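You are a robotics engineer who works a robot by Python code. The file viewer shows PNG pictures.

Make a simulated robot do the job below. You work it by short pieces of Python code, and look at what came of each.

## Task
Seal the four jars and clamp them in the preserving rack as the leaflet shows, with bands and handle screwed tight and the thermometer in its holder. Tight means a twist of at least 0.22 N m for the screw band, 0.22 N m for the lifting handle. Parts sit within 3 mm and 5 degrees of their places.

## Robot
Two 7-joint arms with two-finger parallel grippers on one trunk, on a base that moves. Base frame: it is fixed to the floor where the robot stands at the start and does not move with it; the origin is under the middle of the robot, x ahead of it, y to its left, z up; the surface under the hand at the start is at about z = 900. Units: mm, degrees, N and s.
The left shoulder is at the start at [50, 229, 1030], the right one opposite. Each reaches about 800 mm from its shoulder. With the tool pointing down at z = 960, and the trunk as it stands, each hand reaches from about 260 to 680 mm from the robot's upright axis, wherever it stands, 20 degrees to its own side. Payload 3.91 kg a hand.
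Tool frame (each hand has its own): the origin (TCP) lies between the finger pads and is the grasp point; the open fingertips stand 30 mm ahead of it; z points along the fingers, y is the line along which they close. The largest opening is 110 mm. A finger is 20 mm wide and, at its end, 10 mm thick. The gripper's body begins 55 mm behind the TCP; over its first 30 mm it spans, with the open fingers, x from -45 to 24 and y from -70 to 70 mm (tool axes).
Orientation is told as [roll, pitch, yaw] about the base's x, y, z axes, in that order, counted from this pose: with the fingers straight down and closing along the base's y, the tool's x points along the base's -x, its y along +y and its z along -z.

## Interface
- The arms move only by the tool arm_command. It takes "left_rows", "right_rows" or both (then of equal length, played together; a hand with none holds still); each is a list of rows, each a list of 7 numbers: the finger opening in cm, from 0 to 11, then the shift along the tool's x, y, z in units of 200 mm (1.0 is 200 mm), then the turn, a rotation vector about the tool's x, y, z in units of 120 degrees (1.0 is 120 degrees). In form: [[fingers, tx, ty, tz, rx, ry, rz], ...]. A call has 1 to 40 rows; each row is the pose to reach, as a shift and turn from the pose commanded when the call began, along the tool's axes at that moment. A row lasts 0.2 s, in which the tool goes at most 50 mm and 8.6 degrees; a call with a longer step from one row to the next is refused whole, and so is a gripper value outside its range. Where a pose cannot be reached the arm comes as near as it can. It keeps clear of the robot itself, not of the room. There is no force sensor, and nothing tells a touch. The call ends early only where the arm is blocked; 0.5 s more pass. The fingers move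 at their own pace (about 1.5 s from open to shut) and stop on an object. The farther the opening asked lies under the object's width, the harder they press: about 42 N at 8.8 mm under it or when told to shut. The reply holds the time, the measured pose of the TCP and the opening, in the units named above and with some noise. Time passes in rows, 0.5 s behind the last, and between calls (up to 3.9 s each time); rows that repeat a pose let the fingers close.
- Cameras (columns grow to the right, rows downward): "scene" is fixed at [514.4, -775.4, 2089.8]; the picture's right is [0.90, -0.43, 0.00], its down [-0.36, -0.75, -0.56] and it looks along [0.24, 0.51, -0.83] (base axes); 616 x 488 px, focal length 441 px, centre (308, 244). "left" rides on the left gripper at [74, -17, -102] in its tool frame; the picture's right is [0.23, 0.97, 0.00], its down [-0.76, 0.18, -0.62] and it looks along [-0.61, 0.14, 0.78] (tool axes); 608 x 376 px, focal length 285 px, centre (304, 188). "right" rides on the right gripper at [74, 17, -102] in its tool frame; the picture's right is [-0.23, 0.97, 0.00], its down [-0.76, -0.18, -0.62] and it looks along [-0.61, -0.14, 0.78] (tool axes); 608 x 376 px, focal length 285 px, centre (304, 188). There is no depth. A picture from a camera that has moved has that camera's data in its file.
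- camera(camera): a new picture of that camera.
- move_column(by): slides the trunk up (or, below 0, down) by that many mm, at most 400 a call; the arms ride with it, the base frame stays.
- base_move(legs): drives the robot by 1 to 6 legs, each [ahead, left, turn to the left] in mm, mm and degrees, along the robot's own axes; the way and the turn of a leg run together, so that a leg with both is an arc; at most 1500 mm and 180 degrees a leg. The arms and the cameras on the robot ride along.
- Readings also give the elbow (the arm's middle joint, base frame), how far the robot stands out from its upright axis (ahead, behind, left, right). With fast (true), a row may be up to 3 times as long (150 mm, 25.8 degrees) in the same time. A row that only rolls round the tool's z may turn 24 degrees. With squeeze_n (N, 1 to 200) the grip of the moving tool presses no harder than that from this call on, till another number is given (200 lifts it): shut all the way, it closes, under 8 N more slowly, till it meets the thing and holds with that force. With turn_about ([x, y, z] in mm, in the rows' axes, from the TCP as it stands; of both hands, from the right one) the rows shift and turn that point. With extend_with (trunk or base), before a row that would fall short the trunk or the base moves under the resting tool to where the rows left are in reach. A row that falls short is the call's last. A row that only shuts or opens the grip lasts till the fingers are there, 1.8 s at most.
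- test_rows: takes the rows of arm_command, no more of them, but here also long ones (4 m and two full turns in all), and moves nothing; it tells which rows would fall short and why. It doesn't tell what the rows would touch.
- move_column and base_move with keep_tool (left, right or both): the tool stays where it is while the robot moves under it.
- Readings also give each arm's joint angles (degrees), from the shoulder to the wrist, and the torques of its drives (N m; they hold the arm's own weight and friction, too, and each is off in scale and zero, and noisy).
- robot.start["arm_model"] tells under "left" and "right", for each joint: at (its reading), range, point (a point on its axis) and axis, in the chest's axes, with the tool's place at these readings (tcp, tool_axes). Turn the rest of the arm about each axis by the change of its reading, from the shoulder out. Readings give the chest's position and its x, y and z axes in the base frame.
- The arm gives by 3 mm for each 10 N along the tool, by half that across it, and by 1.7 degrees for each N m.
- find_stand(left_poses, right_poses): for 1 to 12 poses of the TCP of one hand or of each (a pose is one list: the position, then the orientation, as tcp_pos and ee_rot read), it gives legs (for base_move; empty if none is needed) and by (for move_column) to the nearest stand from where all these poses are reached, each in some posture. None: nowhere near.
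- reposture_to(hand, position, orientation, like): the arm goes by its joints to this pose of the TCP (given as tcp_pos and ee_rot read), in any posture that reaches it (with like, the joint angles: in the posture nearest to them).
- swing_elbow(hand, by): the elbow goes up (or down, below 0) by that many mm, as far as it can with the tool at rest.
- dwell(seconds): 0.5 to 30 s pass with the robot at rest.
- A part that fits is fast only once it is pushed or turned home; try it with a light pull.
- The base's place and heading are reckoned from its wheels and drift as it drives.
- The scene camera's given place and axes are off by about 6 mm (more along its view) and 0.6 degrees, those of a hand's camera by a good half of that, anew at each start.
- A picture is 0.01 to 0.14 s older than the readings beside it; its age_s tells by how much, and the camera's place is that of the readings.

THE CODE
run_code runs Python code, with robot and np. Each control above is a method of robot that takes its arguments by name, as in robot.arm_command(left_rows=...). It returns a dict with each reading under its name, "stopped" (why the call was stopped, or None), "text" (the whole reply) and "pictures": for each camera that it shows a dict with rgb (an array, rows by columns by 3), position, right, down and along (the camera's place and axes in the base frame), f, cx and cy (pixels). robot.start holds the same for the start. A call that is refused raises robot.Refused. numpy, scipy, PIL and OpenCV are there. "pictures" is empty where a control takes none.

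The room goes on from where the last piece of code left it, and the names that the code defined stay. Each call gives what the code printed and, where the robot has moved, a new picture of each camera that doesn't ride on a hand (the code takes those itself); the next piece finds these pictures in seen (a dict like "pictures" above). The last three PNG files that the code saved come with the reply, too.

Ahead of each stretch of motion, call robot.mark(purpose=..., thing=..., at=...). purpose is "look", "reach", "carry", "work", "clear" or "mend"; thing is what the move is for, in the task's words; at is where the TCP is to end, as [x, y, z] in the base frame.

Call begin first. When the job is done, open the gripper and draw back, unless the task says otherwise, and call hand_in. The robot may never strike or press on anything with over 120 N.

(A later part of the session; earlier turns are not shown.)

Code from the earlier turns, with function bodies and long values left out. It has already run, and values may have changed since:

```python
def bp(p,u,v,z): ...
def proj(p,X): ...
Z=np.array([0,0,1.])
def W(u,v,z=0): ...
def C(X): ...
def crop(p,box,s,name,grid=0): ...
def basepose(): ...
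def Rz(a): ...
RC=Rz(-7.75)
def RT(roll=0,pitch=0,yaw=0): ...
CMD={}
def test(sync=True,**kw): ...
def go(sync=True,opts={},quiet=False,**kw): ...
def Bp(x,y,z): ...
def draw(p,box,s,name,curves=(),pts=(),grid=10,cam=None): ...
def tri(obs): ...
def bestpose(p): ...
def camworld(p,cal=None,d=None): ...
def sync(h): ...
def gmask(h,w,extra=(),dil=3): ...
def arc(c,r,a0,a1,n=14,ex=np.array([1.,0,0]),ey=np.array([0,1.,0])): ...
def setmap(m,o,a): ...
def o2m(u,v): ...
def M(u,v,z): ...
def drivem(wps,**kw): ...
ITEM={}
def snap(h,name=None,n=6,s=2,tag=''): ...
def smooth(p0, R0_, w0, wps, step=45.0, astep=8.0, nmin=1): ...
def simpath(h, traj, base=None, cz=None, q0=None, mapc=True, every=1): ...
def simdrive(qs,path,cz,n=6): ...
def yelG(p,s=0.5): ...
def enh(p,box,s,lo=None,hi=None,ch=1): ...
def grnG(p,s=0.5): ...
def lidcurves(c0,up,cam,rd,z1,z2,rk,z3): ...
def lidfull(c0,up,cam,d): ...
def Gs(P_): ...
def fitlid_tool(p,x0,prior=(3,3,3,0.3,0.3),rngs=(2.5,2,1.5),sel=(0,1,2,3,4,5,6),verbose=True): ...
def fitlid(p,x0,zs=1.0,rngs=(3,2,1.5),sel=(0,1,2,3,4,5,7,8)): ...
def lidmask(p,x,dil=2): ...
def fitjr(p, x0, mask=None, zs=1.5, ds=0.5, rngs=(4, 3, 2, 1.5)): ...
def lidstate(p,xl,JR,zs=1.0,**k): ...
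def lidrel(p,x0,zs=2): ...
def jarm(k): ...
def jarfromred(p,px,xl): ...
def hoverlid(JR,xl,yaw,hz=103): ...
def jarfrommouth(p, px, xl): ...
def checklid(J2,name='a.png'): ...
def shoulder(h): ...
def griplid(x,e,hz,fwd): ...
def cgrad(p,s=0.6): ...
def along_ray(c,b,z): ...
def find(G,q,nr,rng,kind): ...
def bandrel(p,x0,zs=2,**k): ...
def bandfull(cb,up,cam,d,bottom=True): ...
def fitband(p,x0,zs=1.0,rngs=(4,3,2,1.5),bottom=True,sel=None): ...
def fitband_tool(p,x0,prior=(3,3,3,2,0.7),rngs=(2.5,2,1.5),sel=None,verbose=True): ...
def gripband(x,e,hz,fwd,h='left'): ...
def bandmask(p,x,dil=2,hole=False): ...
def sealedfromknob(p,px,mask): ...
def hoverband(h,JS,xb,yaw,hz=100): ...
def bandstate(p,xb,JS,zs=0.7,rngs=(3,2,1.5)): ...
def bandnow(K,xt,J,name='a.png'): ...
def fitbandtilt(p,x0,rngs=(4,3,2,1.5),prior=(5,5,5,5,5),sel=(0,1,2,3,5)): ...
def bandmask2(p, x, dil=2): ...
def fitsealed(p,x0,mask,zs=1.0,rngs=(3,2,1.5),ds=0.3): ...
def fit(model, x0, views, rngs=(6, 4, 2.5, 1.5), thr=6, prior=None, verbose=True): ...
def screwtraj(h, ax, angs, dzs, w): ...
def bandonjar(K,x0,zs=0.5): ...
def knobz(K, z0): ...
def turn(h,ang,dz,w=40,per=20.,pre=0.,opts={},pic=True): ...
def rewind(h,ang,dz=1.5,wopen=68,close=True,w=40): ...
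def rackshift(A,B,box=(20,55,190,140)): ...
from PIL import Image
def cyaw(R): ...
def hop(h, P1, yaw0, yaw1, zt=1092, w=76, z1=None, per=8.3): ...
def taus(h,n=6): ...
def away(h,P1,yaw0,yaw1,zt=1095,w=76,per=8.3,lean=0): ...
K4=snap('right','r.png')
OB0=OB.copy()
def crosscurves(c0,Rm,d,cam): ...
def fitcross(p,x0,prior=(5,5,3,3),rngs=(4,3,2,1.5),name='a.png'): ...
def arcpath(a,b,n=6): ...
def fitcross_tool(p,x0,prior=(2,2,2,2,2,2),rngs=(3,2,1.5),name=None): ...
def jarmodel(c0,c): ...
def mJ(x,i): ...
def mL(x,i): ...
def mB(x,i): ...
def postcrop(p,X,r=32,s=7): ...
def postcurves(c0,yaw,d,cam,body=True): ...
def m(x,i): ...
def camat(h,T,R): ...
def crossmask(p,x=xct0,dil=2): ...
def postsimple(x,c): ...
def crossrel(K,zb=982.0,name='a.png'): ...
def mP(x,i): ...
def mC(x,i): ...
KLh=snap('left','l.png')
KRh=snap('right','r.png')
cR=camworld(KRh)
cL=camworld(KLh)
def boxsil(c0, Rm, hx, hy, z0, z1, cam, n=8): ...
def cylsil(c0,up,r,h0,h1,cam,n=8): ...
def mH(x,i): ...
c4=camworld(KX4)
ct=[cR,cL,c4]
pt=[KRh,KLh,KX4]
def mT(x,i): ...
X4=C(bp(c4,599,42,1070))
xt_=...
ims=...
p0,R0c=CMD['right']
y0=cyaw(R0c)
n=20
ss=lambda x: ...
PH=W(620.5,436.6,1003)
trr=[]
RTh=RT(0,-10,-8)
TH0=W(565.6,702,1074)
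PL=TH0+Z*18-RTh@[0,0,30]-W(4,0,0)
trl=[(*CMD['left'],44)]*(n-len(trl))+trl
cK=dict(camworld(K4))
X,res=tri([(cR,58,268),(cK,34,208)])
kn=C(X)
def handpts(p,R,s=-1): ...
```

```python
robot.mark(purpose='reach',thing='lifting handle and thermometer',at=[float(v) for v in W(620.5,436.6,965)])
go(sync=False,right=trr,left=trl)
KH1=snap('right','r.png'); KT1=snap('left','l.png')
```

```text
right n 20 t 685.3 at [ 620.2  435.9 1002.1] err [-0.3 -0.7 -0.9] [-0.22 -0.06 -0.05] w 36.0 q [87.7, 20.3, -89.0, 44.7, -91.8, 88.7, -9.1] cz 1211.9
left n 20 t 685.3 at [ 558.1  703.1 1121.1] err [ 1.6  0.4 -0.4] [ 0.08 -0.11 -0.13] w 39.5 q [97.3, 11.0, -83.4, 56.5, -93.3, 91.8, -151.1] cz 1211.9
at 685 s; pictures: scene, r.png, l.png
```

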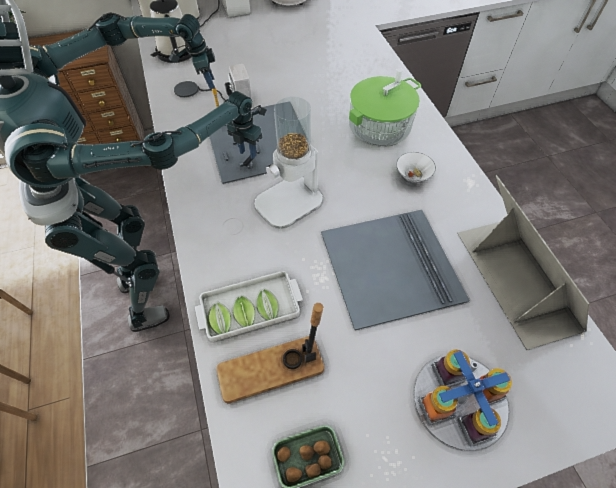

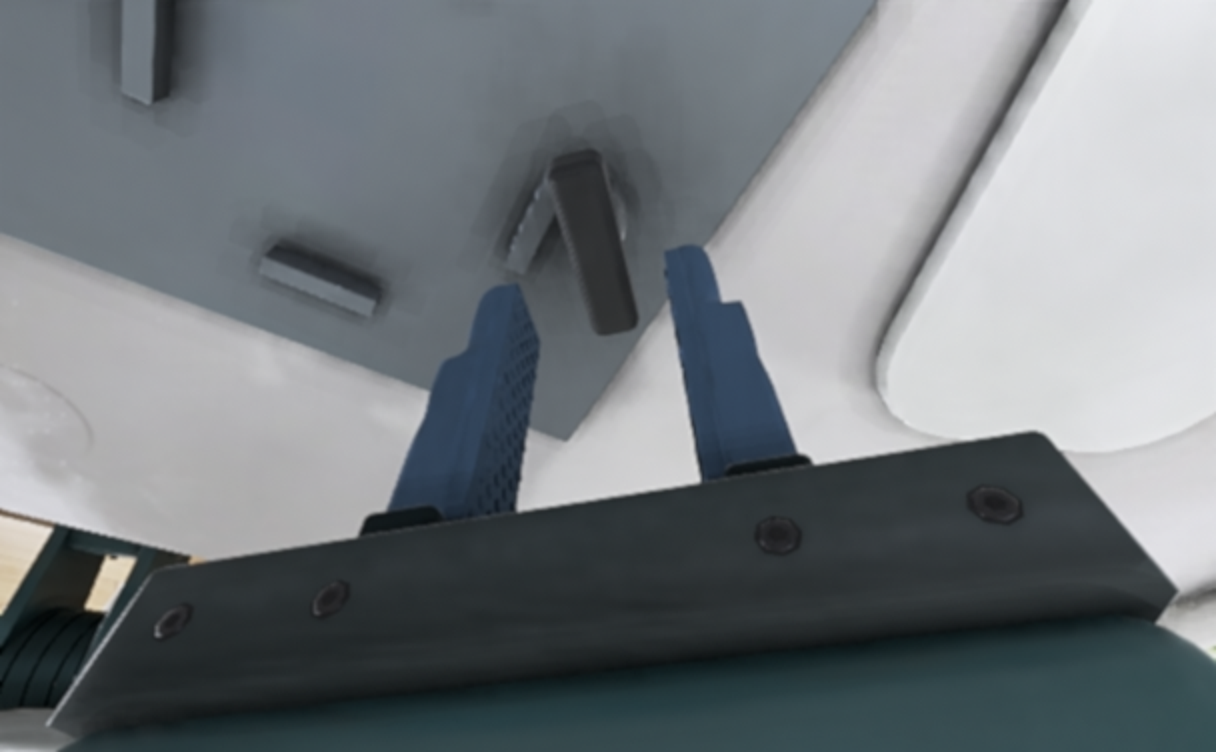

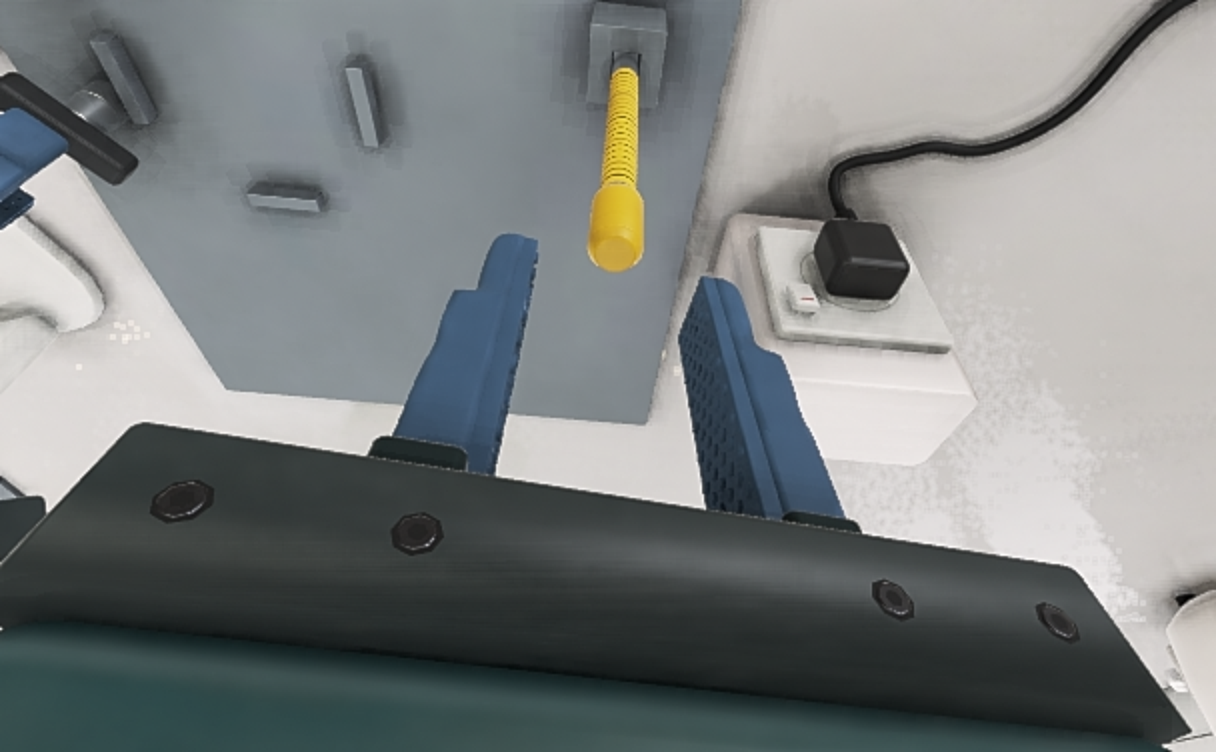

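```python
cH=camworld(KH1); cT=camworld(KT1); cs=[cH,cR,cT,cL]; ps=[KH1,KRh,KT1,KLh]
def mH(x,i):
    off=[W(0,0,0),W(x[7],x[8],0),W(x[9],x[10],x[11]),W(x[9],x[10],x[11])][i]
    return boxsil(W(x[0],x[1],0)+off,RC@Rz(x[2]),x[3],x[4],x[5],x[6],cs[i])
xh=fit(mH,[620.6,436.6,42,26.3,6.4,938.7,952.2,0,0,-0.5,0,0],[(c,cgrad(p),gmask(p['h'],p['w'],[],1)) for c,p in zip(cs,ps)],rngs=(4,3,2,1.5),thr=8,prior=[5,5,4,4,2,4,4,1,1,1.5,1.5,1])
a=draw(cH,(240,60,350,180),6,None,[P for P,k in mH(xh,0)]); b=draw(cT,(0,0,90,120),6,None,[P for P,k in mH(xh,2)])
Image.fromarray(np.hstack([a,b])).save('a.png')
ct=[cT,cR,cL]; pt=[KT1,KRh,KLh]
xt_=fit(mT,[565.8,701.9,-0.3,0,5.5,7.7,133.7,0,0,0,0,109.7],[(c,cgrad(p),gmask(p['h'],p['w'],[],1)) for c,p in zip(ct,pt)],rngs=(4,3,2,1.5),thr=15,prior=[3,3,3,3,1,1,5,1.2,1.2,1,1,5])
draw(cT,(270,0,350,145),7,'b.png',[P for P,k in mT(xt_,0)]);
```

```text
fit [621.17 435.63  42.27  26.8    6.28 937.58 951.39   0.46   1.04   0.47  -0.52  -0.51] n 152 of 384 med 0.15 inl 0.97
fit [566.17 701.99  -0.31   0.02   5.67   7.72 134.25  -0.49  -0.12  -0.05  -0.32 109.6 ] n 187 of 228 med 0.14 inl 0.96
at 685 s; pictures: a.png, b.png
```

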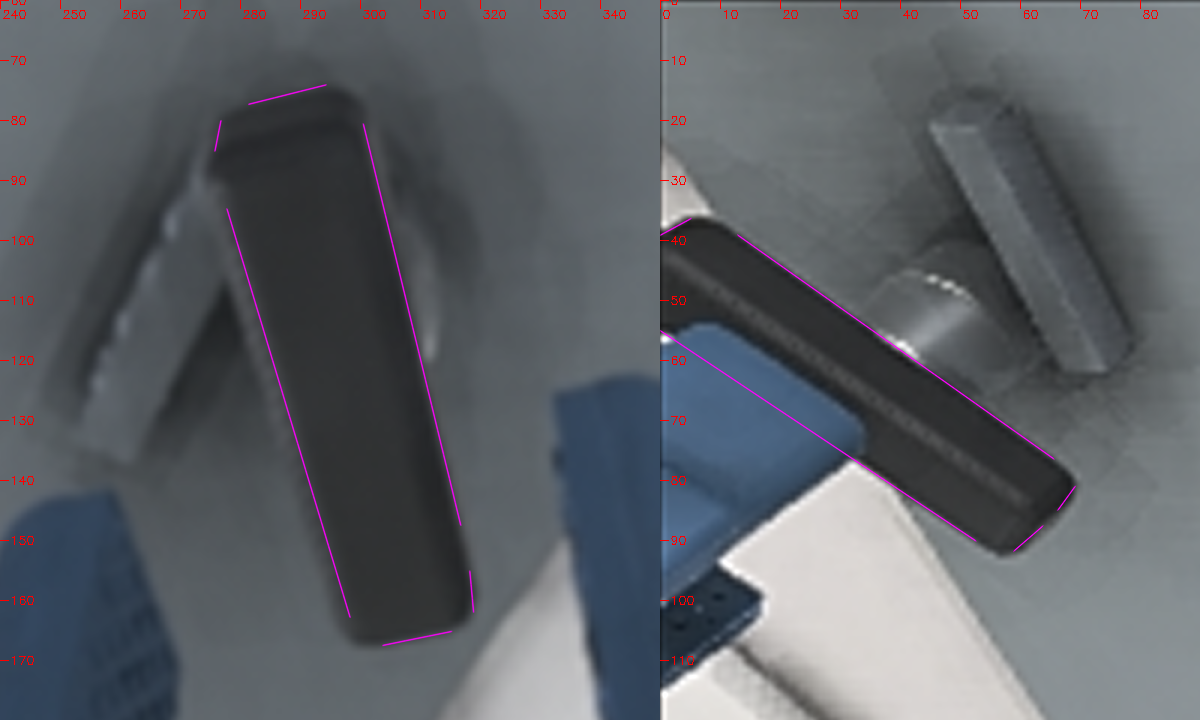

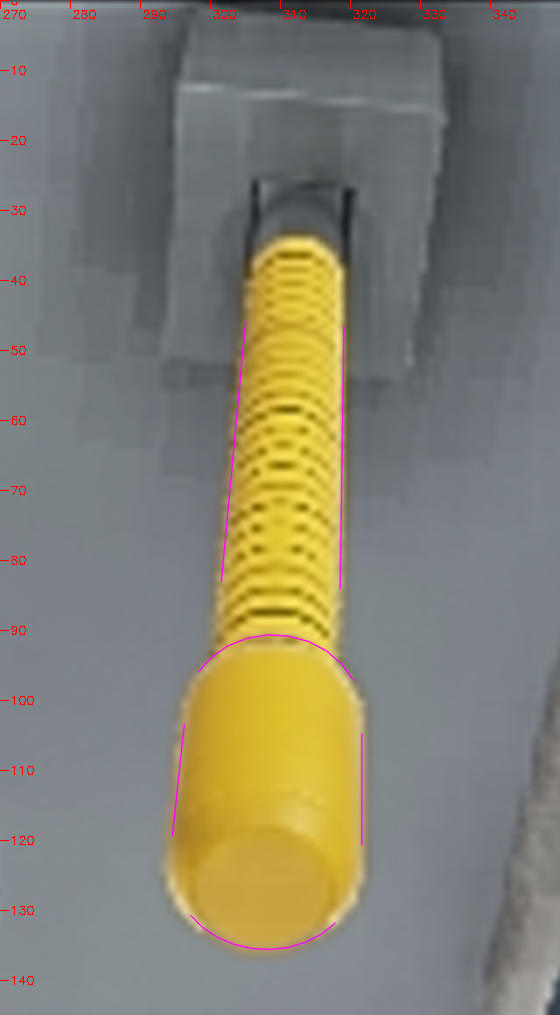

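```python
HD=np.array([26.8,6.3,13.8])
er=bestpose(KH1)[0]-CMD['right'][0]; el=bestpose(KT1)[0]-CMD['left'][0]; print(C(er),C(el))
PH=W(621.2,435.6,970.0)-0.7*er; RH=RT(0,0,42.3-180)
fwT=W(np.cos(np.radians(-8)),np.sin(np.radians(-8)),0)
PT=W(565.5,702,1052.5)+fwT*1.8-RTh@[0,0,30]-0.7*el
go(sync=False,opts=dict(squeeze_n=30),right=[dict(p=PH,R=RH,w=27,n=3)],left=[dict(p=PT,w=28,n=3)])
KH2=snap('right'); KT2=snap('left')
def fithandle(p,x0,prior=(3,3,3,1)):
    c=camworld(p); m=lambda x,i:boxsil(W(x[0],x[1],x[3]),RC@Rz(x[2]),HD[0],HD[1],0,HD[2],c)
    x=fit(m,x0,[(c,cgrad(p),gmask(p['h'],p['w'],[],1))],rngs=(3,2,1.5),thr=8,prior=list(prior))
    T,R=bestpose(p); print('bar bottom in tool',(R.T@(W(x[0],x[1],x[3])-T)).round(2),'yaw rel',round((x[2]-cyaw(R)+90)%180-90,2)); return x,[P for P,k in m(x,0)]
xh2,cv=fithandle(KH2,[621.2,435.6,42.3,937.6])
a=draw(camworld(KH2),(240,70,360,230),5,None,cv)
TD=np.array([5.65,7.7,109.6,134.2])
def thermo(c0,up,c):
    ex=c['position']-c0; ex=ex-up*(ex@up); ex/=np.linalg.norm(ex); ey=np.cross(up,ex)
    return cylsil(c0,up,TD[0],20,95,c,20)+cylsil(c0,up,TD[1],TD[2]+1,TD[3]-3,c,8)+[(arc(c0+up*TD[2],TD[1],-60,60,10,ex,ey),'edge'),(arc(c0+up*(TD[3]-1),TD[1]-0.5,125,235,10,ex,ey),'edge')]
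c=camworld(KT2); m=lambda x,i:thermo(W(*x[:3]),RC@np.array([-0.005,0,1]),c)
x=fit(m,[566.2,702,940],[(c,cgrad(KT2),gmask('left',KT2['w'],[],1))],rngs=(3,2,1.5),thr=15,prior=[3,3,0.7]); T,R=bestpose(KT2); print('head centre in tool',(R.T@(W(*x)+W(-0.6,0,122)-T)).round(2))
b=draw(c,(250,20,370,180),5,None,[P for P,k in m(x,0)]); Image.fromarray(np.hstack([a,b])).save('a.png')
```

```text
[ 0.305698   -1.15765662 -0.67322463] [ 2.14233311 -0.42187271  0.20219246]
right n 3 t 686.3 at [620.7 435.9 970.1] err [-0.3 -0.5 -0.4] [-0.14  0.01  0.25] w 27.1 q [84.7, 19.9, -89.6, 44.0, -92.6, 85.6, -9.8] cz 1211.9
left n 3 t 686.3 at [ 561.5  701.6 1082.7] err [ 0.9 -1.1  0.8] [ 0.08 -0.11 -0.13] w 27.4 q [93.7, 11.6, -84.9, 57.6, -95.1, 88.1, -150.6] cz 1211.9
fit [621.11 435.14  43.34 937.15] n 35 of 96 med 0.37 inl 0.91
bar bottom in tool [ 0.56  0.97 33.06] yaw rel 0.85
fit [566.35 701.77 939.37] n 75 of 76 med 0.19 inl 0.96
head centre in tool [-0.34 -0.8  21.15]
at 686 s; pictures: scene, a.png
```

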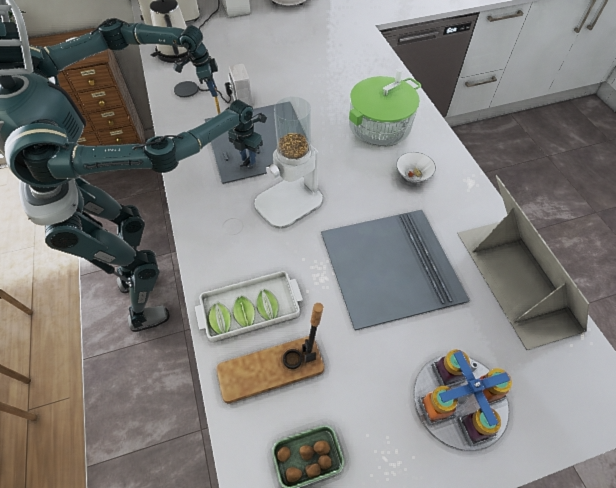

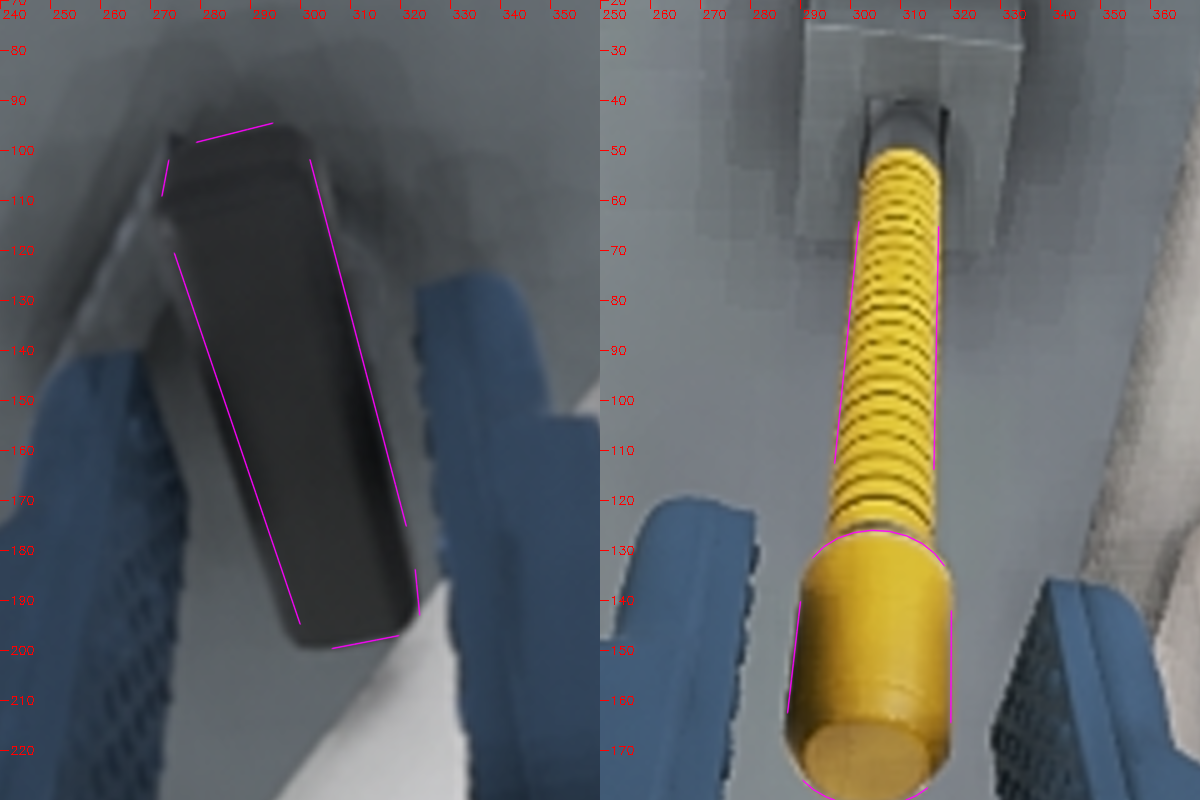

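```python
pr,Rr_=CMD['right']; pl,Rl_=CMD['left']
go(sync=False,opts=dict(squeeze_n=30),right=[dict(p=pr+Rr_@np.array([0.5,0.4,0.3]),w=22,n=1),dict(w=0,n=3)],left=[dict(p=pl+Rl_@np.array([0,-0.8,0]),w=24,n=1),dict(w=0,n=3)])
KH3=snap('right','r.png'); KT3=snap('left','l.png')
xh3,cv=fithandle(KH3,xh2)
c=camworld(KT3); m=lambda x,i:thermo(W(*x[:3]),RC@np.array([np.radians(x[3]),np.radians(x[4]),1]),c)
x=fit(m,[566.3,701.8,939.4,-0.3,0],[(c,cgrad(KT3),gmask('left',KT3['w'],[],0))],rngs=(3,2,1.5),thr=15,prior=[1,1,0.7,0.5,1]); T,R=bestpose(KT3)
upT=R.T@RC@np.array([np.radians(x[3]),np.radians(x[4]),1]); T940=R.T@(W(*x[:3])-T); print(T940,upT,T940+upT*122)
```

```text
right n 4 t 687.9 at [621.2 434.  969.6] err [-0.4 -2.4 -0.6] [-0.14  0.01  0.25] w 15.3 q [84.7, 19.7, -89.6, 43.5, -92.6, 85.6, -10.0] cz 1211.8
left n 4 t 687.9 at [ 561.8  701.9 1083.5] err [ 1.3 -0.1  1.6] [ 0.08 -0.11 -0.13] w 14.8 q [93.8, 11.5, -84.8, 57.7, -95.0, 88.2, -150.5] cz 1211.8
fit [620.77 435.08  40.94 937.12] n 23 of 96 med 0.26 inl 0.91
bar bottom in tool [ 0.11 -0.28 32.91] yaw rel -1.51
fit [566.   702.08 939.28  -0.24  -0.14] n 53 of 76 med 0.13 inl 1.0
[ 20.32027816   0.38893057 142.1818187 ] [-0.17145074 -0.00299304 -0.98520025] [-0.59671183  0.02378005 21.98738847]
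at 688 s; pictures: scene, r.png, l.png
```

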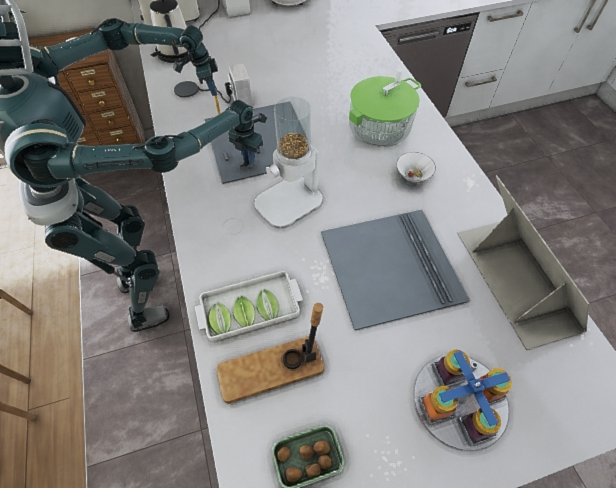

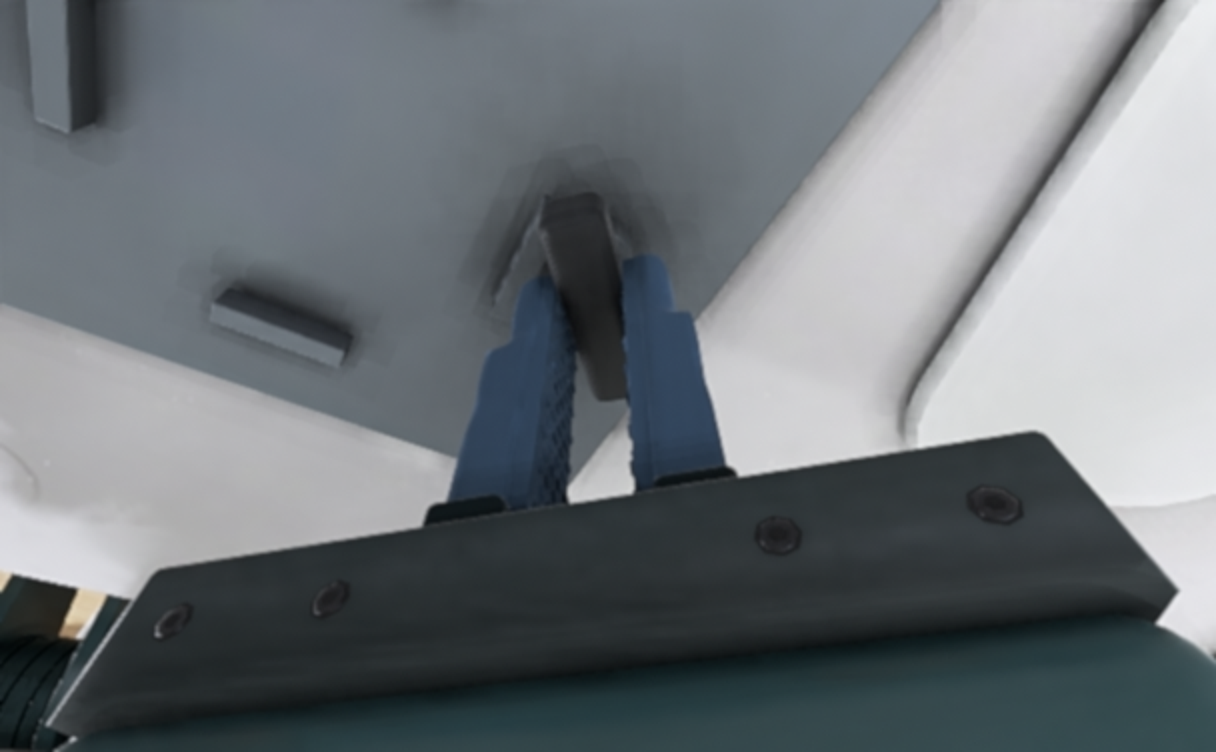

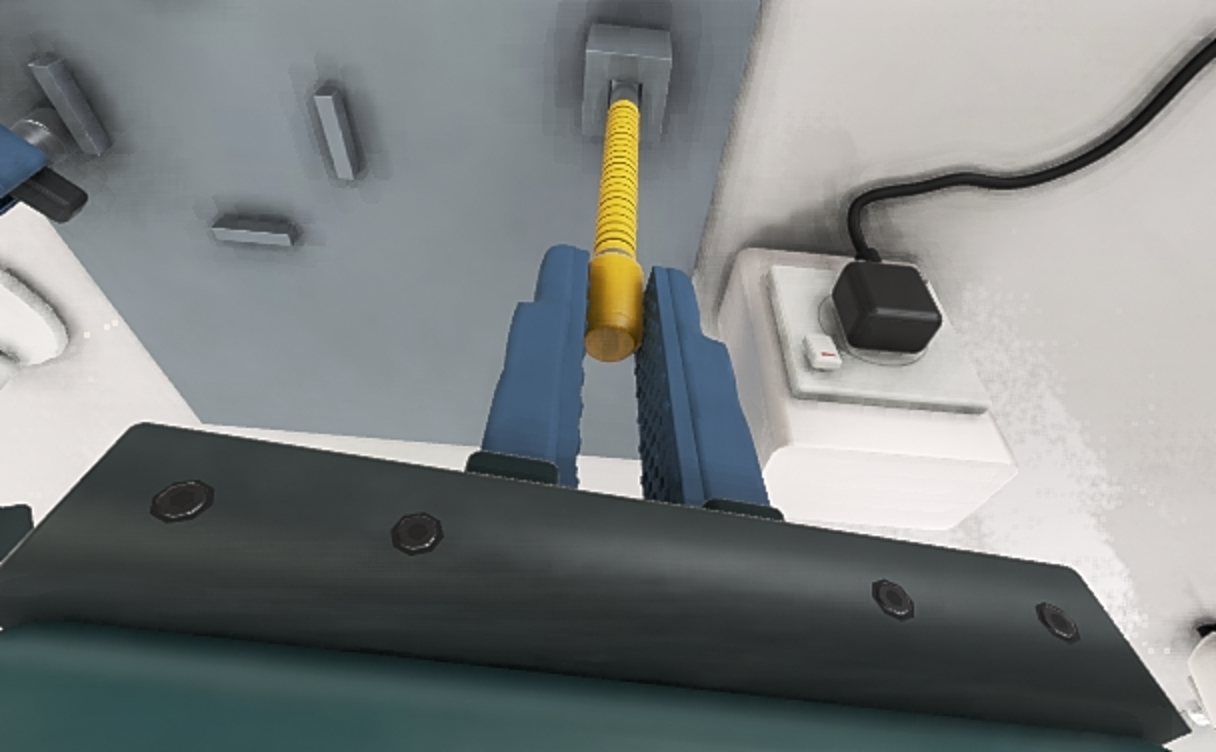

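```python
hb=basepose()[2]+7.75; pr,Rr_=CMD['right']; pl,Rl_=CMD['left']; y0=cyaw(Rr_)
PcR=Bp(440,-210,1150); PcL=Bp(430,215,1200); n=21; trr=[(pr+Z*10,Rr_,0),(pr+Z*28,Rr_,0)]
for a in np.arange(1,n+1)/n:
    s=ss((a-0.1)/0.9); p=pr+(PcR-pr)*s; p[2]=pr[2]+28+(PcR[2]-pr[2]-28)*(1-(1-a)**2.2)
    trr.append((p,RT(0,-6*s,y0+(hb+15-y0)*a),0))
trl=[(pl+Z*z,Rl_,0) for z in (5,14,25,37,50)]+smooth(pl+Z*50,Rl_,0,[dict(p=pl+W(-25,12,80),step=14),dict(p=PcL,R=RT(0,-12,hb-10),step=15)])
print(len(trr),len(trl)); qr=simpath('right',trr,every=4); ql=simpath('left',trl,every=4); t=test(sync=False,right=trr,left=trl)
route=[(109,596,9),(50,-720,0),(450,-1130,45),(1120,-1055,84)]
pts=[route[0]]+sum([arcpath(a,b,n) for a,b,n in zip(route[:-1],route[1:],(9,4,5))],[])
simdrive({'right':qr,'left':ql},pts,1212,n=1)
# what the left camera would see at the end stand
bE=route[-1]; TE=W(*(np.array(bE[:2])+Rz(bE[2])[:2,:2]@[430,215]),1200); c=camat('left',TE,RT(0,-12,bE[2]-10))
for X in [W(1090.7,-524.5,1050),W(1090.7,-524.5,1085),W(1157,-458,940)]: print(proj(c,X).round())
```

```text
23 22
0 [622. 436. 980.] [ 86.  20. -89.  44. -92.  86. -10.] 0.0 [253. 102. 102.  69. 121.]
4 [ 620.  436. 1042.] [ 91.  20. -88.  45. -91.  92. -32.] 0.0 [252. 102. 102.  72. 135.]
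8 [ 591.  432. 1088.] [ 96.  27. -87.  58. -89.  98. -56.] 0.0 [259. 118. 117.  99. 166.]
12 [ 537.  423. 1120.] [ 99.  35. -86.  78. -88. 101. -76.] 0.0 [276. 154. 151. 148. 209.]
16 [ 480.  415. 1140.] [101.  43. -83.  95. -86. 103. -97.] 0.0 [302. 203. 195. 192. 260.]
20 [ 441.  409. 1149.] [ 101.   49.  -80.  106.  -83.  102. -122.] 0.0 [324. 235. 227. 204. 293.]
22 [ 436.  408. 1150.] [ 100.   50.  -79.  107.  -82.  102. -137.] 0.0 [329. 237. 230. 200. 294.]
0 [ 561.  702. 1087.] [  94.   11.  -85.   57.  -95.   89. -150.] 0.0 [645. 383. 376. 343. 411.]
4 [ 561.  702. 1132.] [  98.   10.  -83.   54.  -93.   93. -152.] 0.0 [639. 383. 376. 343. 411.]
8 [ 525.  720. 1167.] [ 101.   17.  -81.   67.  -91.   97. -146.] 0.0 [679. 418. 407. 375. 444.]
12 [ 482.  745. 1183.] [ 102.   26.  -79.   81.  -89.   99. -139.] 0.0 [728. 463. 449. 418. 488.]
16 [ 433.  776. 1195.] [ 103.   36.  -77.   94.  -86.  102. -133.] 0.0 [774. 517. 502. 471. 541.]
20 [ 376.  815. 1200.] [ 104.   48.  -75.  107.  -82.  104. -130.] 0.0 [796. 581. 566. 534. 604.]
21 [ 361.  826. 1200.] [ 104.   51.  -74.  110.  -81.  104. -129.] 0.0 [797. 599. 584. 551. 622.]
23 rows: every row is in reach
[113. 450.   8.] [('right', [579.0, 300.0, 1150.0], [378.0, 204.0, 193.0, 177.0, 261.0]), ('left', [509.0, 719.0, 1200.0], [724.0, 497.0, 479.0, 449.0, 522.0])]
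[114. 303.   7.] [('right', [578.0, 145.0, 1150.0], [320.0, 230.0, 219.0, 220.0, 282.0]), ('left', [514.0, 566.0, 1200.0], [636.0, 391.0, 369.0, 346.0, 421.0])]
[112. 157.   6.] [('right', [574.0, -9.0, 1150.0], [291.0, 274.0, 290.0, 254.0, 351.0]), ('left', [518.0, 412.0, 1200.0], [546.0, 318.0, 292.0, 279.0, 353.0])]
[108.  10.   5.] [('right', [567.0, -164.0, 1150.0], [326.0, 226.0, 195.0, 163.0, 265.0]), ('left', [518.0, 258.0, 1200.0], [473.0, 294.0, 267.0, 262.0, 335.0])]
[ 102. -136.    4.] [('right', [557.0, -318.0, 1150.0], [412.0, 214.0, 178.0, 171.0, 249.0]), ('left', [516.0, 105.0, 1200.0], [434.0, 325.0, 301.0, 280.0, 371.0])]
[  93. -283.    3.] [('right', [545.0, -472.0, 1150.0], [526.0, 283.0, 253.0, 238.0, 314.0]), ('left', [511.0, -49.0, 1200.0], [436.0, 368.0, 328.0, 301.0, 385.0])]
[  81. -429.    2.] [('right', [530.0, -626.0, 1150.0], [645.0, 398.0, 375.0, 350.0, 426.0]), ('left', [503.0, -202.0, 1200.0], [480.0, 310.0, 263.0, 252.0, 332.0])]
[  67. -574.    1.] [('right', [512.0, -780.0, 1150.0], [761.0, 532.0, 514.0, 485.0, 559.0]), ('left', [493.0, -355.0, 1200.0], [430.0, 314.0, 268.0, 248.0, 343.0])]
[  50. -720.    0.] [('right', [491.0, -933.0, 1150.0], [877.0, 675.0, 660.0, 629.0, 701.0]), ('left', [480.0, -508.0, 1200.0], [408.0, 368.0, 340.0, 307.0, 412.0])]
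[ 118. -850.   11.] [('right', [592.0, -973.0, 1150.0], [893.0, 681.0, 658.0, 635.0, 708.0]), ('left', [498.0, -559.0, 1200.0], [438.0, 392.0, 360.0, 329.0, 433.0])]
[ 209. -965.   22.] [('right', [699.0, -993.0, 1150.0], [852.0, 638.0, 601.0, 588.0, 668.0]), ('left', [525.0, -605.0, 1200.0], [467.0, 412.0, 377.0, 348.0, 450.0])]
[  321. -1059.    34.] [('right', [807.0, -991.0, 1150.0], [786.0, 580.0, 541.0, 528.0, 608.0]), ('left', [561.0, -644.0, 1200.0], [493.0, 427.0, 391.0, 363.0, 464.0])]
[  450. -1130.    45.] [('right', [913.0, -969.0, 1150.0], [718.0, 520.0, 478.0, 466.0, 546.0]), ('left', [604.0, -676.0, 1200.0], [517.0, 438.0, 401.0, 376.0, 474.0])]
[  586. -1152.    53.] [('right', [1022.0, -929.0, 1150.0], [661.0, 462.0, 416.0, 401.0, 484.0]), ('left', [677.0, -682.0, 1200.0], [495.0, 421.0, 383.0, 357.0, 457.0])]
[  723. -1155.    61.] [('right', [1125.0, -876.0, 1150.0], [613.0, 415.0, 364.0, 344.0, 430.0]), ('left', [749.0, -677.0, 1200.0], [473.0, 405.0, 368.0, 341.0, 442.0])]
[  859. -1140.    68.] [('right', [1220.0, -808.0, 1150.0], [553.0, 382.0, 328.0, 302.0, 391.0]), ('left', [821.0, -663.0, 1200.0], [453.0, 392.0, 356.0, 327.0, 421.0])]
[  993. -1106.    76.] [('right', [1305.0, -729.0, 1150.0], [464.0, 292.0, 253.0, 239.0, 326.0]), ('left', [889.0, -639.0, 1200.0], [434.0, 371.0, 303.0, 275.0, 365.0])]
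[ 1120. -1055.    84.] [('right', [1378.0, -638.0, 1150.0], [390.0, 210.0, 160.0, 150.0, 233.0]), ('left', [954.0, -606.0, 1200.0], [417.0, 329.0, 256.0, 230.0, 314.0])]
[180. 121.]
[167. 144.]
[178. 112.]
at 688 s; pictures: scene
```

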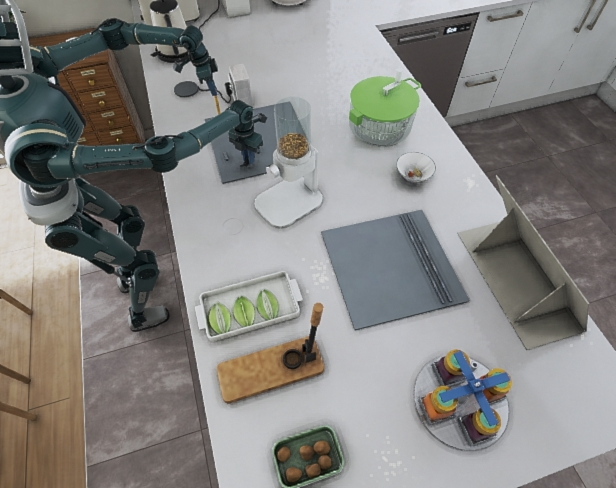

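```python
bE=(1105,-1055,88); PcL=Bp(385,285,1200); RcL=RT(0,-16,hb-25)
TE=W(*(np.array(bE[:2])+Rz(bE[2])[:2,:2]@[385,285]),1200); c=camat('left',TE,RT(0,-16,bE[2]-25)); print(C(TE))
for X in [W(1090.7,-524.5,1050),W(1090.7,-524.5,1085),W(1157,-458,940)]: print(proj(c,X).round())
trl=[(pl+Z*z,Rl_,0) for z in (5,14,25,37,50)]+smooth(pl+Z*50,Rl_,0,[dict(p=pl+W(-25,14,80),step=16),dict(p=PcL,R=RcL,step=19)])
print(len(trl)); ql=simpath('left',trl,every=6); t=test(sync=False,right=trr,left=trl)
if 'every row' in t['text']:
    robot.mark(purpose='carry',thing='lifting handle and thermometer',at=[float(v) for v in PcR])
    go(sync=False,right=trr,left=trl)
    KH4=snap('right','r.png'); KT4=snap('left','l.png')
```

```text
[ 833.60992053 -660.28817504 1200.        ]
[149. 171.]
[138. 192.]
[167. 150.]
23
0 [ 561.  702. 1087.] [  94.   11.  -85.   57.  -95.   89. -150.] 0.0 [645. 383. 376. 343. 411.]
6 [ 542.  712. 1157.] [ 100.   14.  -82.   60.  -91.   96. -150.] 0.0 [660. 402. 392. 360. 429.]
12 [ 470.  760. 1184.] [ 102.   31.  -78.   86.  -88.   98. -144.] 0.0 [752. 488. 472. 442. 514.]
18 [ 379.  829. 1197.] [ 103.   52.  -74.  108.  -82.  101. -145.] 0.0 [797. 604. 584. 555. 630.]
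22 [ 306.  889. 1200.] [ 103.   70.  -69.  119.  -77.  102. -152.] 0.0 [797. 698. 676. 649. 726.]
23 rows: every row is in reach
right n 23 t 693.1 at [ 435.6  406.7 1148.6] err [-0.  -1.2 -1.4] [-0.17  0.14 -0.11] w 15.3 q [100.6, 50.4, -79.7, 107.4, -81.9, 101.2, -136.9] cz 1212.0
left n 23 t 693.1 at [ 306.3  887.  1199.1] err [ 0.3 -1.8 -0.9] [0.27 0.23 0.05] w 14.8 q [102.9, 69.7, -69.6, 119.6, -76.7, 101.6, -151.9] cz 1212.0
at 693 s; pictures: scene, r.png, l.png
```

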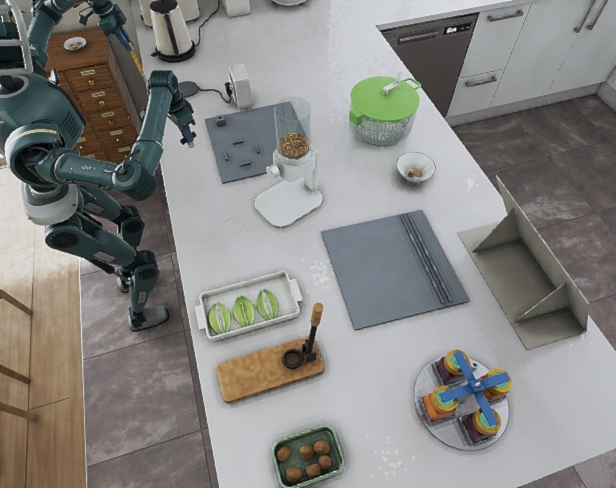

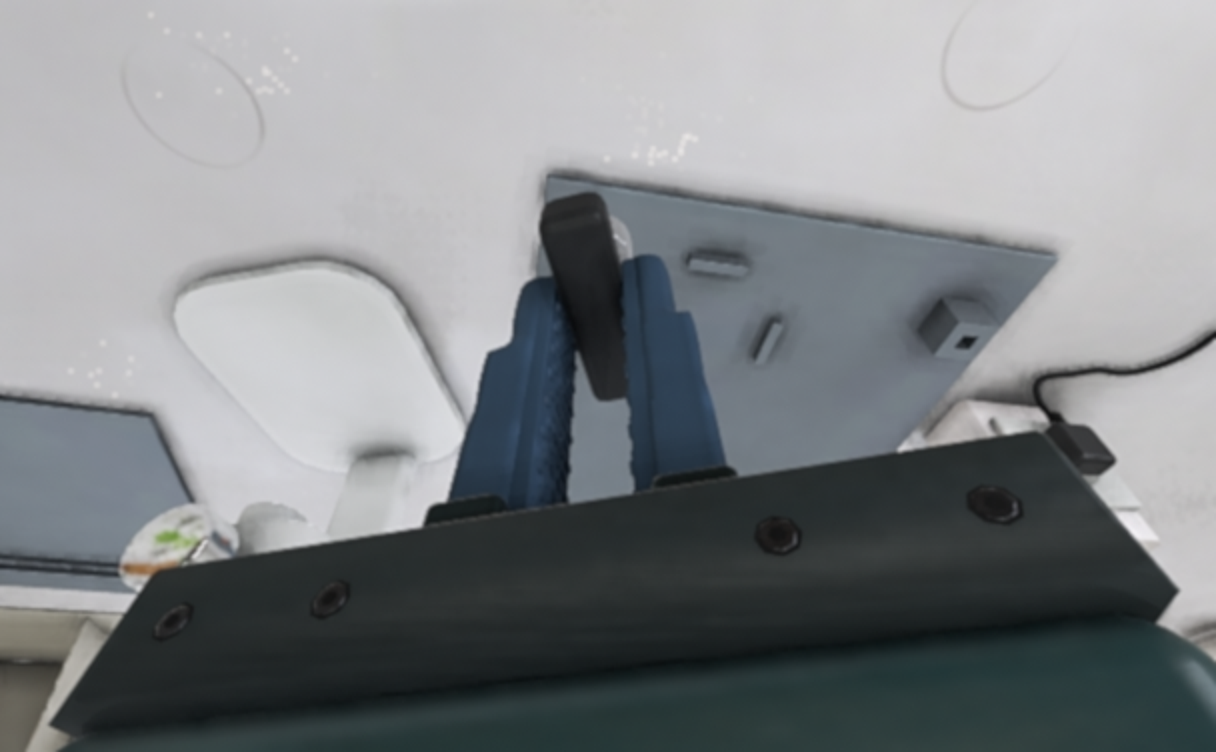

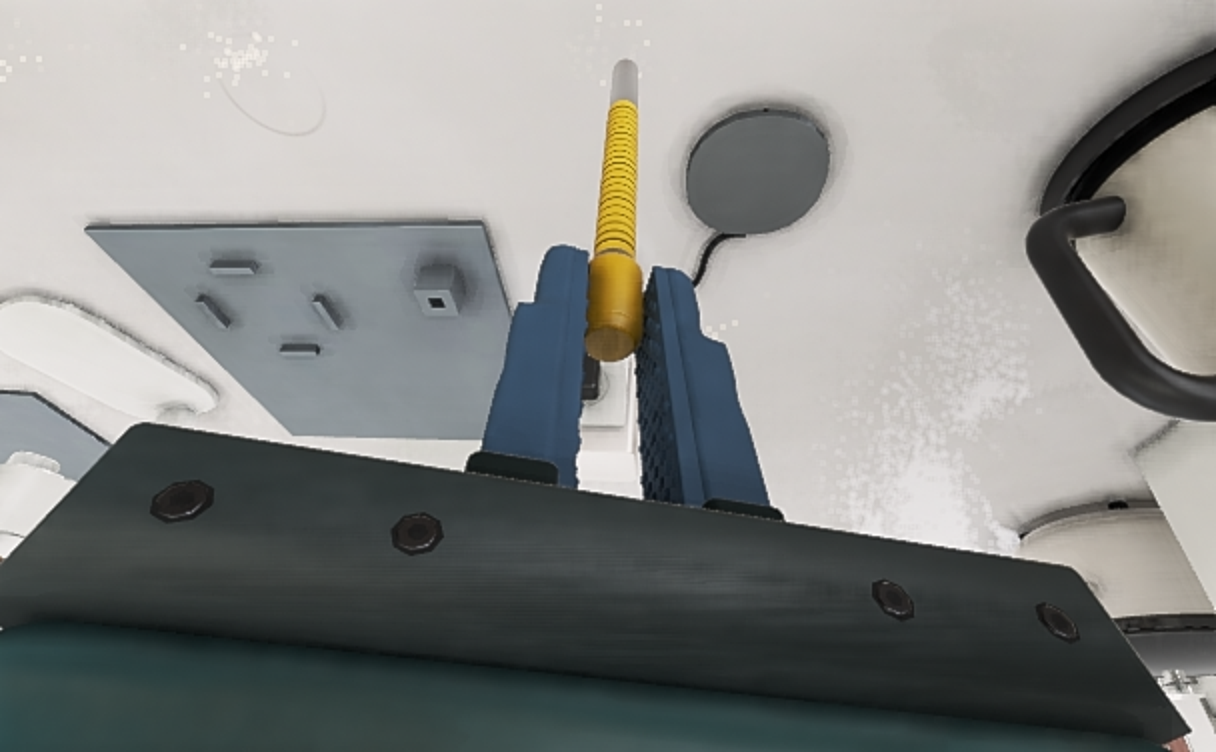

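```python
robot.mark(purpose='carry',thing='lifting handle and thermometer',at=[float(v) for v in M(*ITEM['rack'],1115)])
r=drivem([(50,-710,0),(450,-1120,45),(1100,-1043,88)])
print(r['stopped']); sync('right'); sync('left')
KT5=snap('left','l.png'); KH5=snap('right','r.png')
```

```text
legs [[-156.9, -1273.7, -8.75], [218.2, -545.8, 45.0], [337.7, -578.9, 43.0]]
t 714.3 base uvh [  912.4 -1061.4] 85.35 chest z 1210.2 out [483.0, 295.0, 580.0, 520.0]
  left [ 662.9 -653.3 1198.4] [  0.  -15.9  60.6] w 14.8 q [102.9, 69.6, -69.6, 119.5, -76.7, 101.5, -151.8]
  right [1159.9 -636.6 1149.5] [ -0.1  -5.8 100.5] w 15.3 q [100.6, 50.4, -79.8, 107.3, -81.9, 101.2, -136.8]
map [ 1053. -1039.]
None
at 714 s; pictures: scene, l.png, r.png
```

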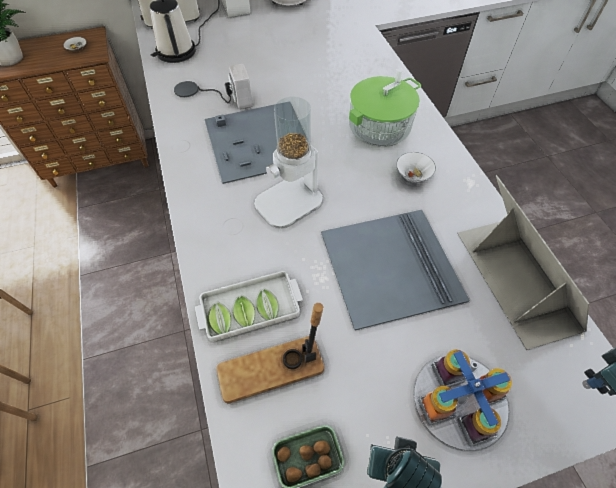

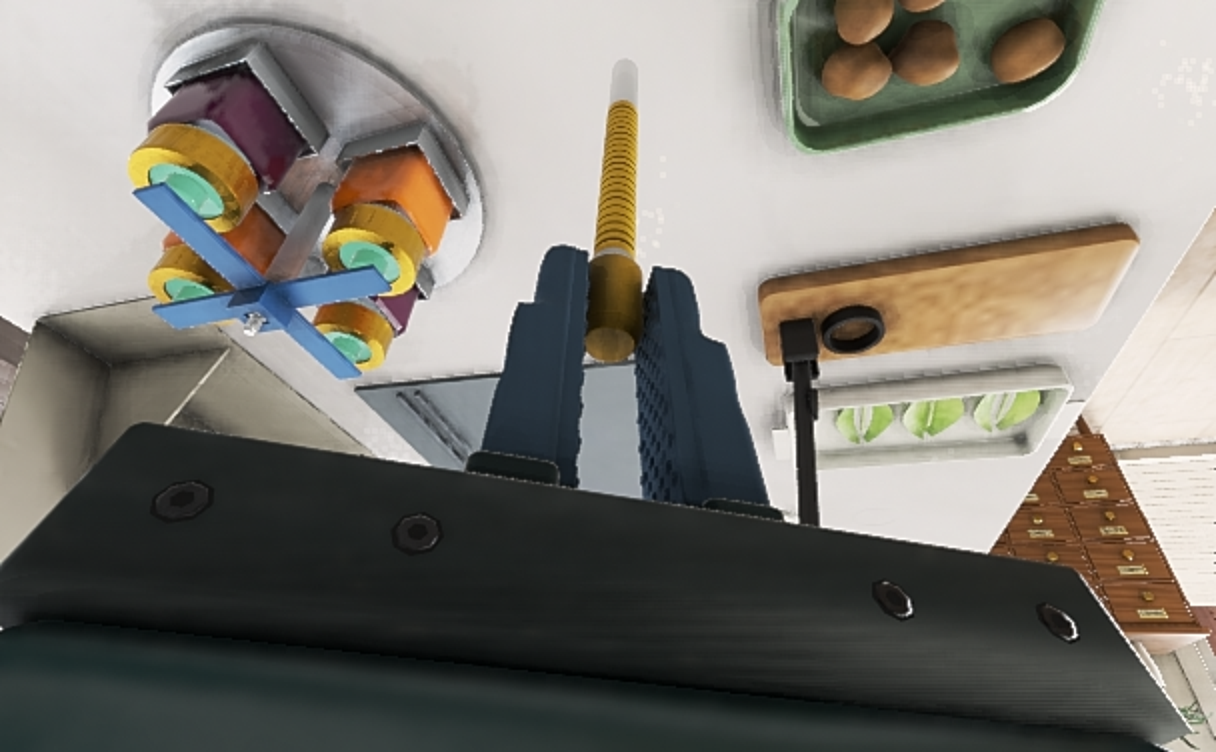

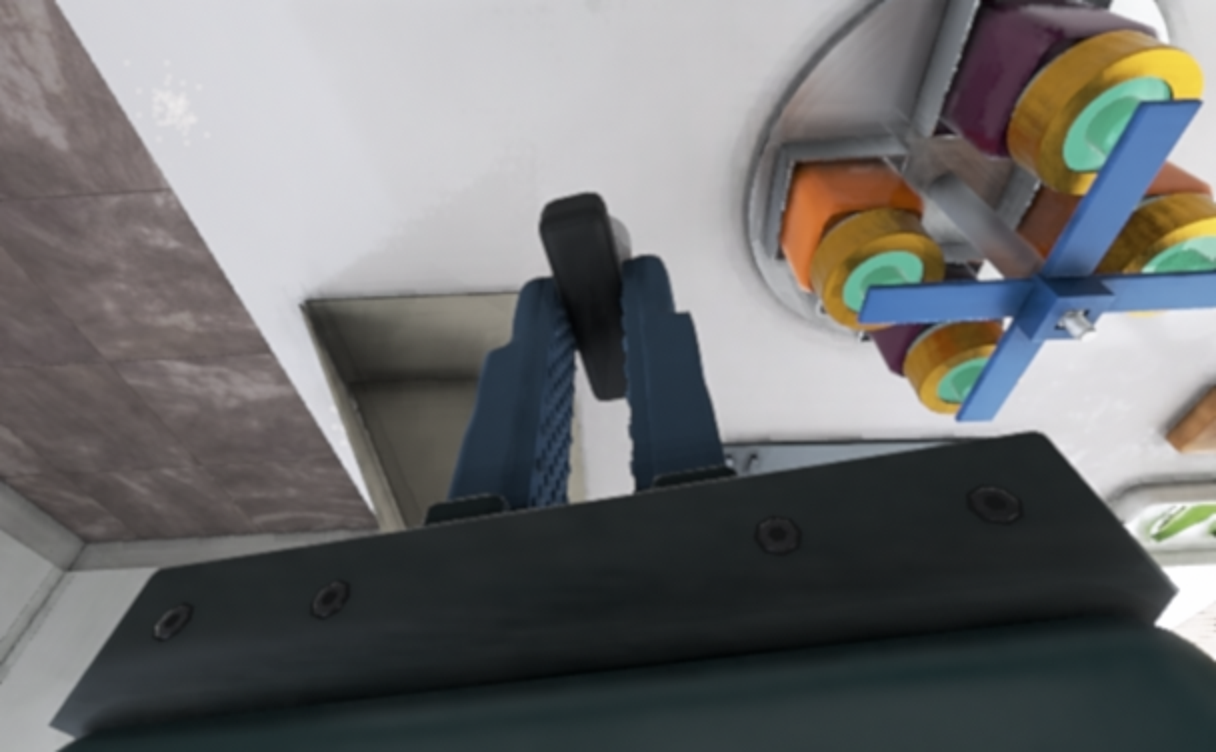

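```python
cL=camworld(KT5); cR=camworld(KH5)
X,res=tri([(cL,125,166),(cR,543,165)]); print(C(X),res, C(bp(cL,125,166,1052)),C(bp(cR,543,165,1052)))
CD2=np.array([89.4,10.8,4.2,13.0,19.4,5.45])
def crossall(c0,yaw,cam):
    L,w,t,a,H,s=CD2; Rm=RC@Rz(yaw); out=[]; S=lambda A,B,n:(np.linspace(A,B,n),'edge'); cp=Rm.T@(cam['position']-c0)
    for k in range(4):
        Q=Rz(90*k); p=lambda x,y,z:c0+Rm@Q@np.array([x,y,z]); cq=Q.T@cp
        st=42 if cq[0]<-20 else 22
        for sg in(1,-1):
            z=0 if sg*cq[1]>w+12 else t
            out.append(S(p(st,sg*w,z),p(L-3,sg*w,z),14))
        z=0 if cq[0]>L+12 else t
        out+=[S(p(L,-w+2,z),p(L,w-2,z),6),S(p(a,-a+2,H),p(a,a-2,H),6)]
    return out
def fitX(p,x0,mask=None,prior=(5,5,1,3),rngs=(4,3,2,1.5)):
    c=camworld(p); m=lambda x,i:crossall(W(*x[:3]),x[3],c); mk=gmask(p['h'],p['w'],[],1)
    x=fit(m,list(x0),[(c,cgrad(p),mk if mask is None else mk|mask)],rngs=rngs,thr=10,prior=list(prior)); return x,[P for P,k in m(x,0)]
x0=C(X)
XL,cv1=fitX(KT5,[x0[0],x0[1],1019,-1]); XR,cv2_=fitX(KH5,[x0[0],x0[1],1019,-1])
a=draw(cL,(55,75,215,205),4,None,cv1); b=draw(cR,(420,40,608,220),520/180,None,cv2_)
Image.fromarray(np.hstack([a,b[:520]])).save('a.png')
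```

```text
[ 945.47920793 -549.32386182 1051.16198998] [[-0.3, -1.1], [0.0, 1.6]] [ 945.67410733 -548.13113401 1052.        ] [ 947.48286505 -552.04321674 1052.        ]
fit [ 946.64 -547.91 1020.83   -0.84] n 145 of 160 med 0.27 inl 0.95
fit [ 944.68 -548.66 1020.81   -0.31] n 138 of 160 med 0.35 inl 0.77
at 714 s; pictures: a.png
```

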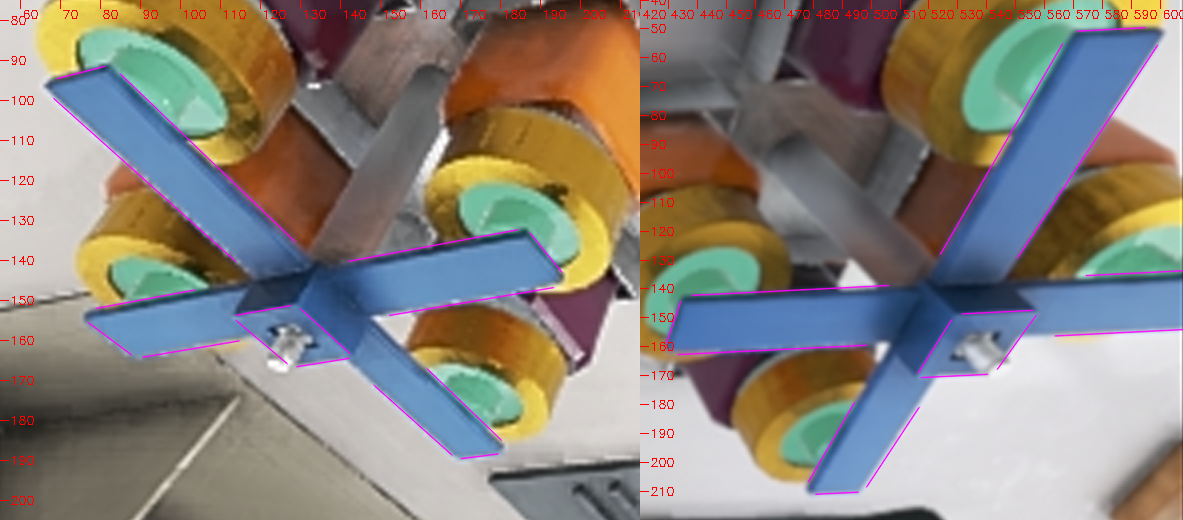

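```python
setmap(ITEM['rack'],[945.5,-548.3],-0.5)
PH=W(945.2,-548.5,1121.5)
for yw in (120,125,130):
    wps=[dict(p=PH+W(55,-22,20),R=RT(0,-1.5,yw-6),step=35),dict(p=PH,R=RT(0,0,yw),step=20)]
    trj=smooth(*CMD['right'],0,wps); q=simpath('right',trj+[(PH-Z*18,trj[-1][1],0)],every=100)
    if q[6]<-157: break
print(yw); t=test(sync=False,right=trj)
if 'every row' in t['text'] and q[6]>-167:
    robot.mark(purpose='carry',thing='lifting handle',at=[float(v) for v in PH-Z*12])
    go(sync=False,right=trj); KH6=snap('right','r.png'); KT6=snap('left'); crop(KT6,(80,125,170,215),10,'b.png',10)
```

```text
0 [1125. -622. 1149.] [ 101.   43.  -80.  103.  -82.  101. -136.] 0.0 [300. 198. 152. 118. 225.]
9 [ 945. -548. 1104.] [  97.    7.  -85.   69.  -85.   98. -152.] 0.0 [196. 184. 106.  95. 161.]
0 [1125. -622. 1149.] [ 101.   43.  -80.  103.  -82.  101. -137.] 0.0 [300. 198. 152. 118. 225.]
9 [ 945. -548. 1104.] [  97.    7.  -85.   69.  -85.   98. -157.] 0.0 [196. 184. 106.  95. 161.]
125
9 rows: every row is in reach
right n 9 t 716.5 at [ 944.3 -548.1 1123. ] err [-0.9  0.4  1.5] [0.   0.   0.15] w 15.3 q [98.1, 6.1, -83.1, 67.6, -85.4, 100.2, -157.4] cz 1211.9
at 716 s; pictures: scene, r.png, b.png
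```

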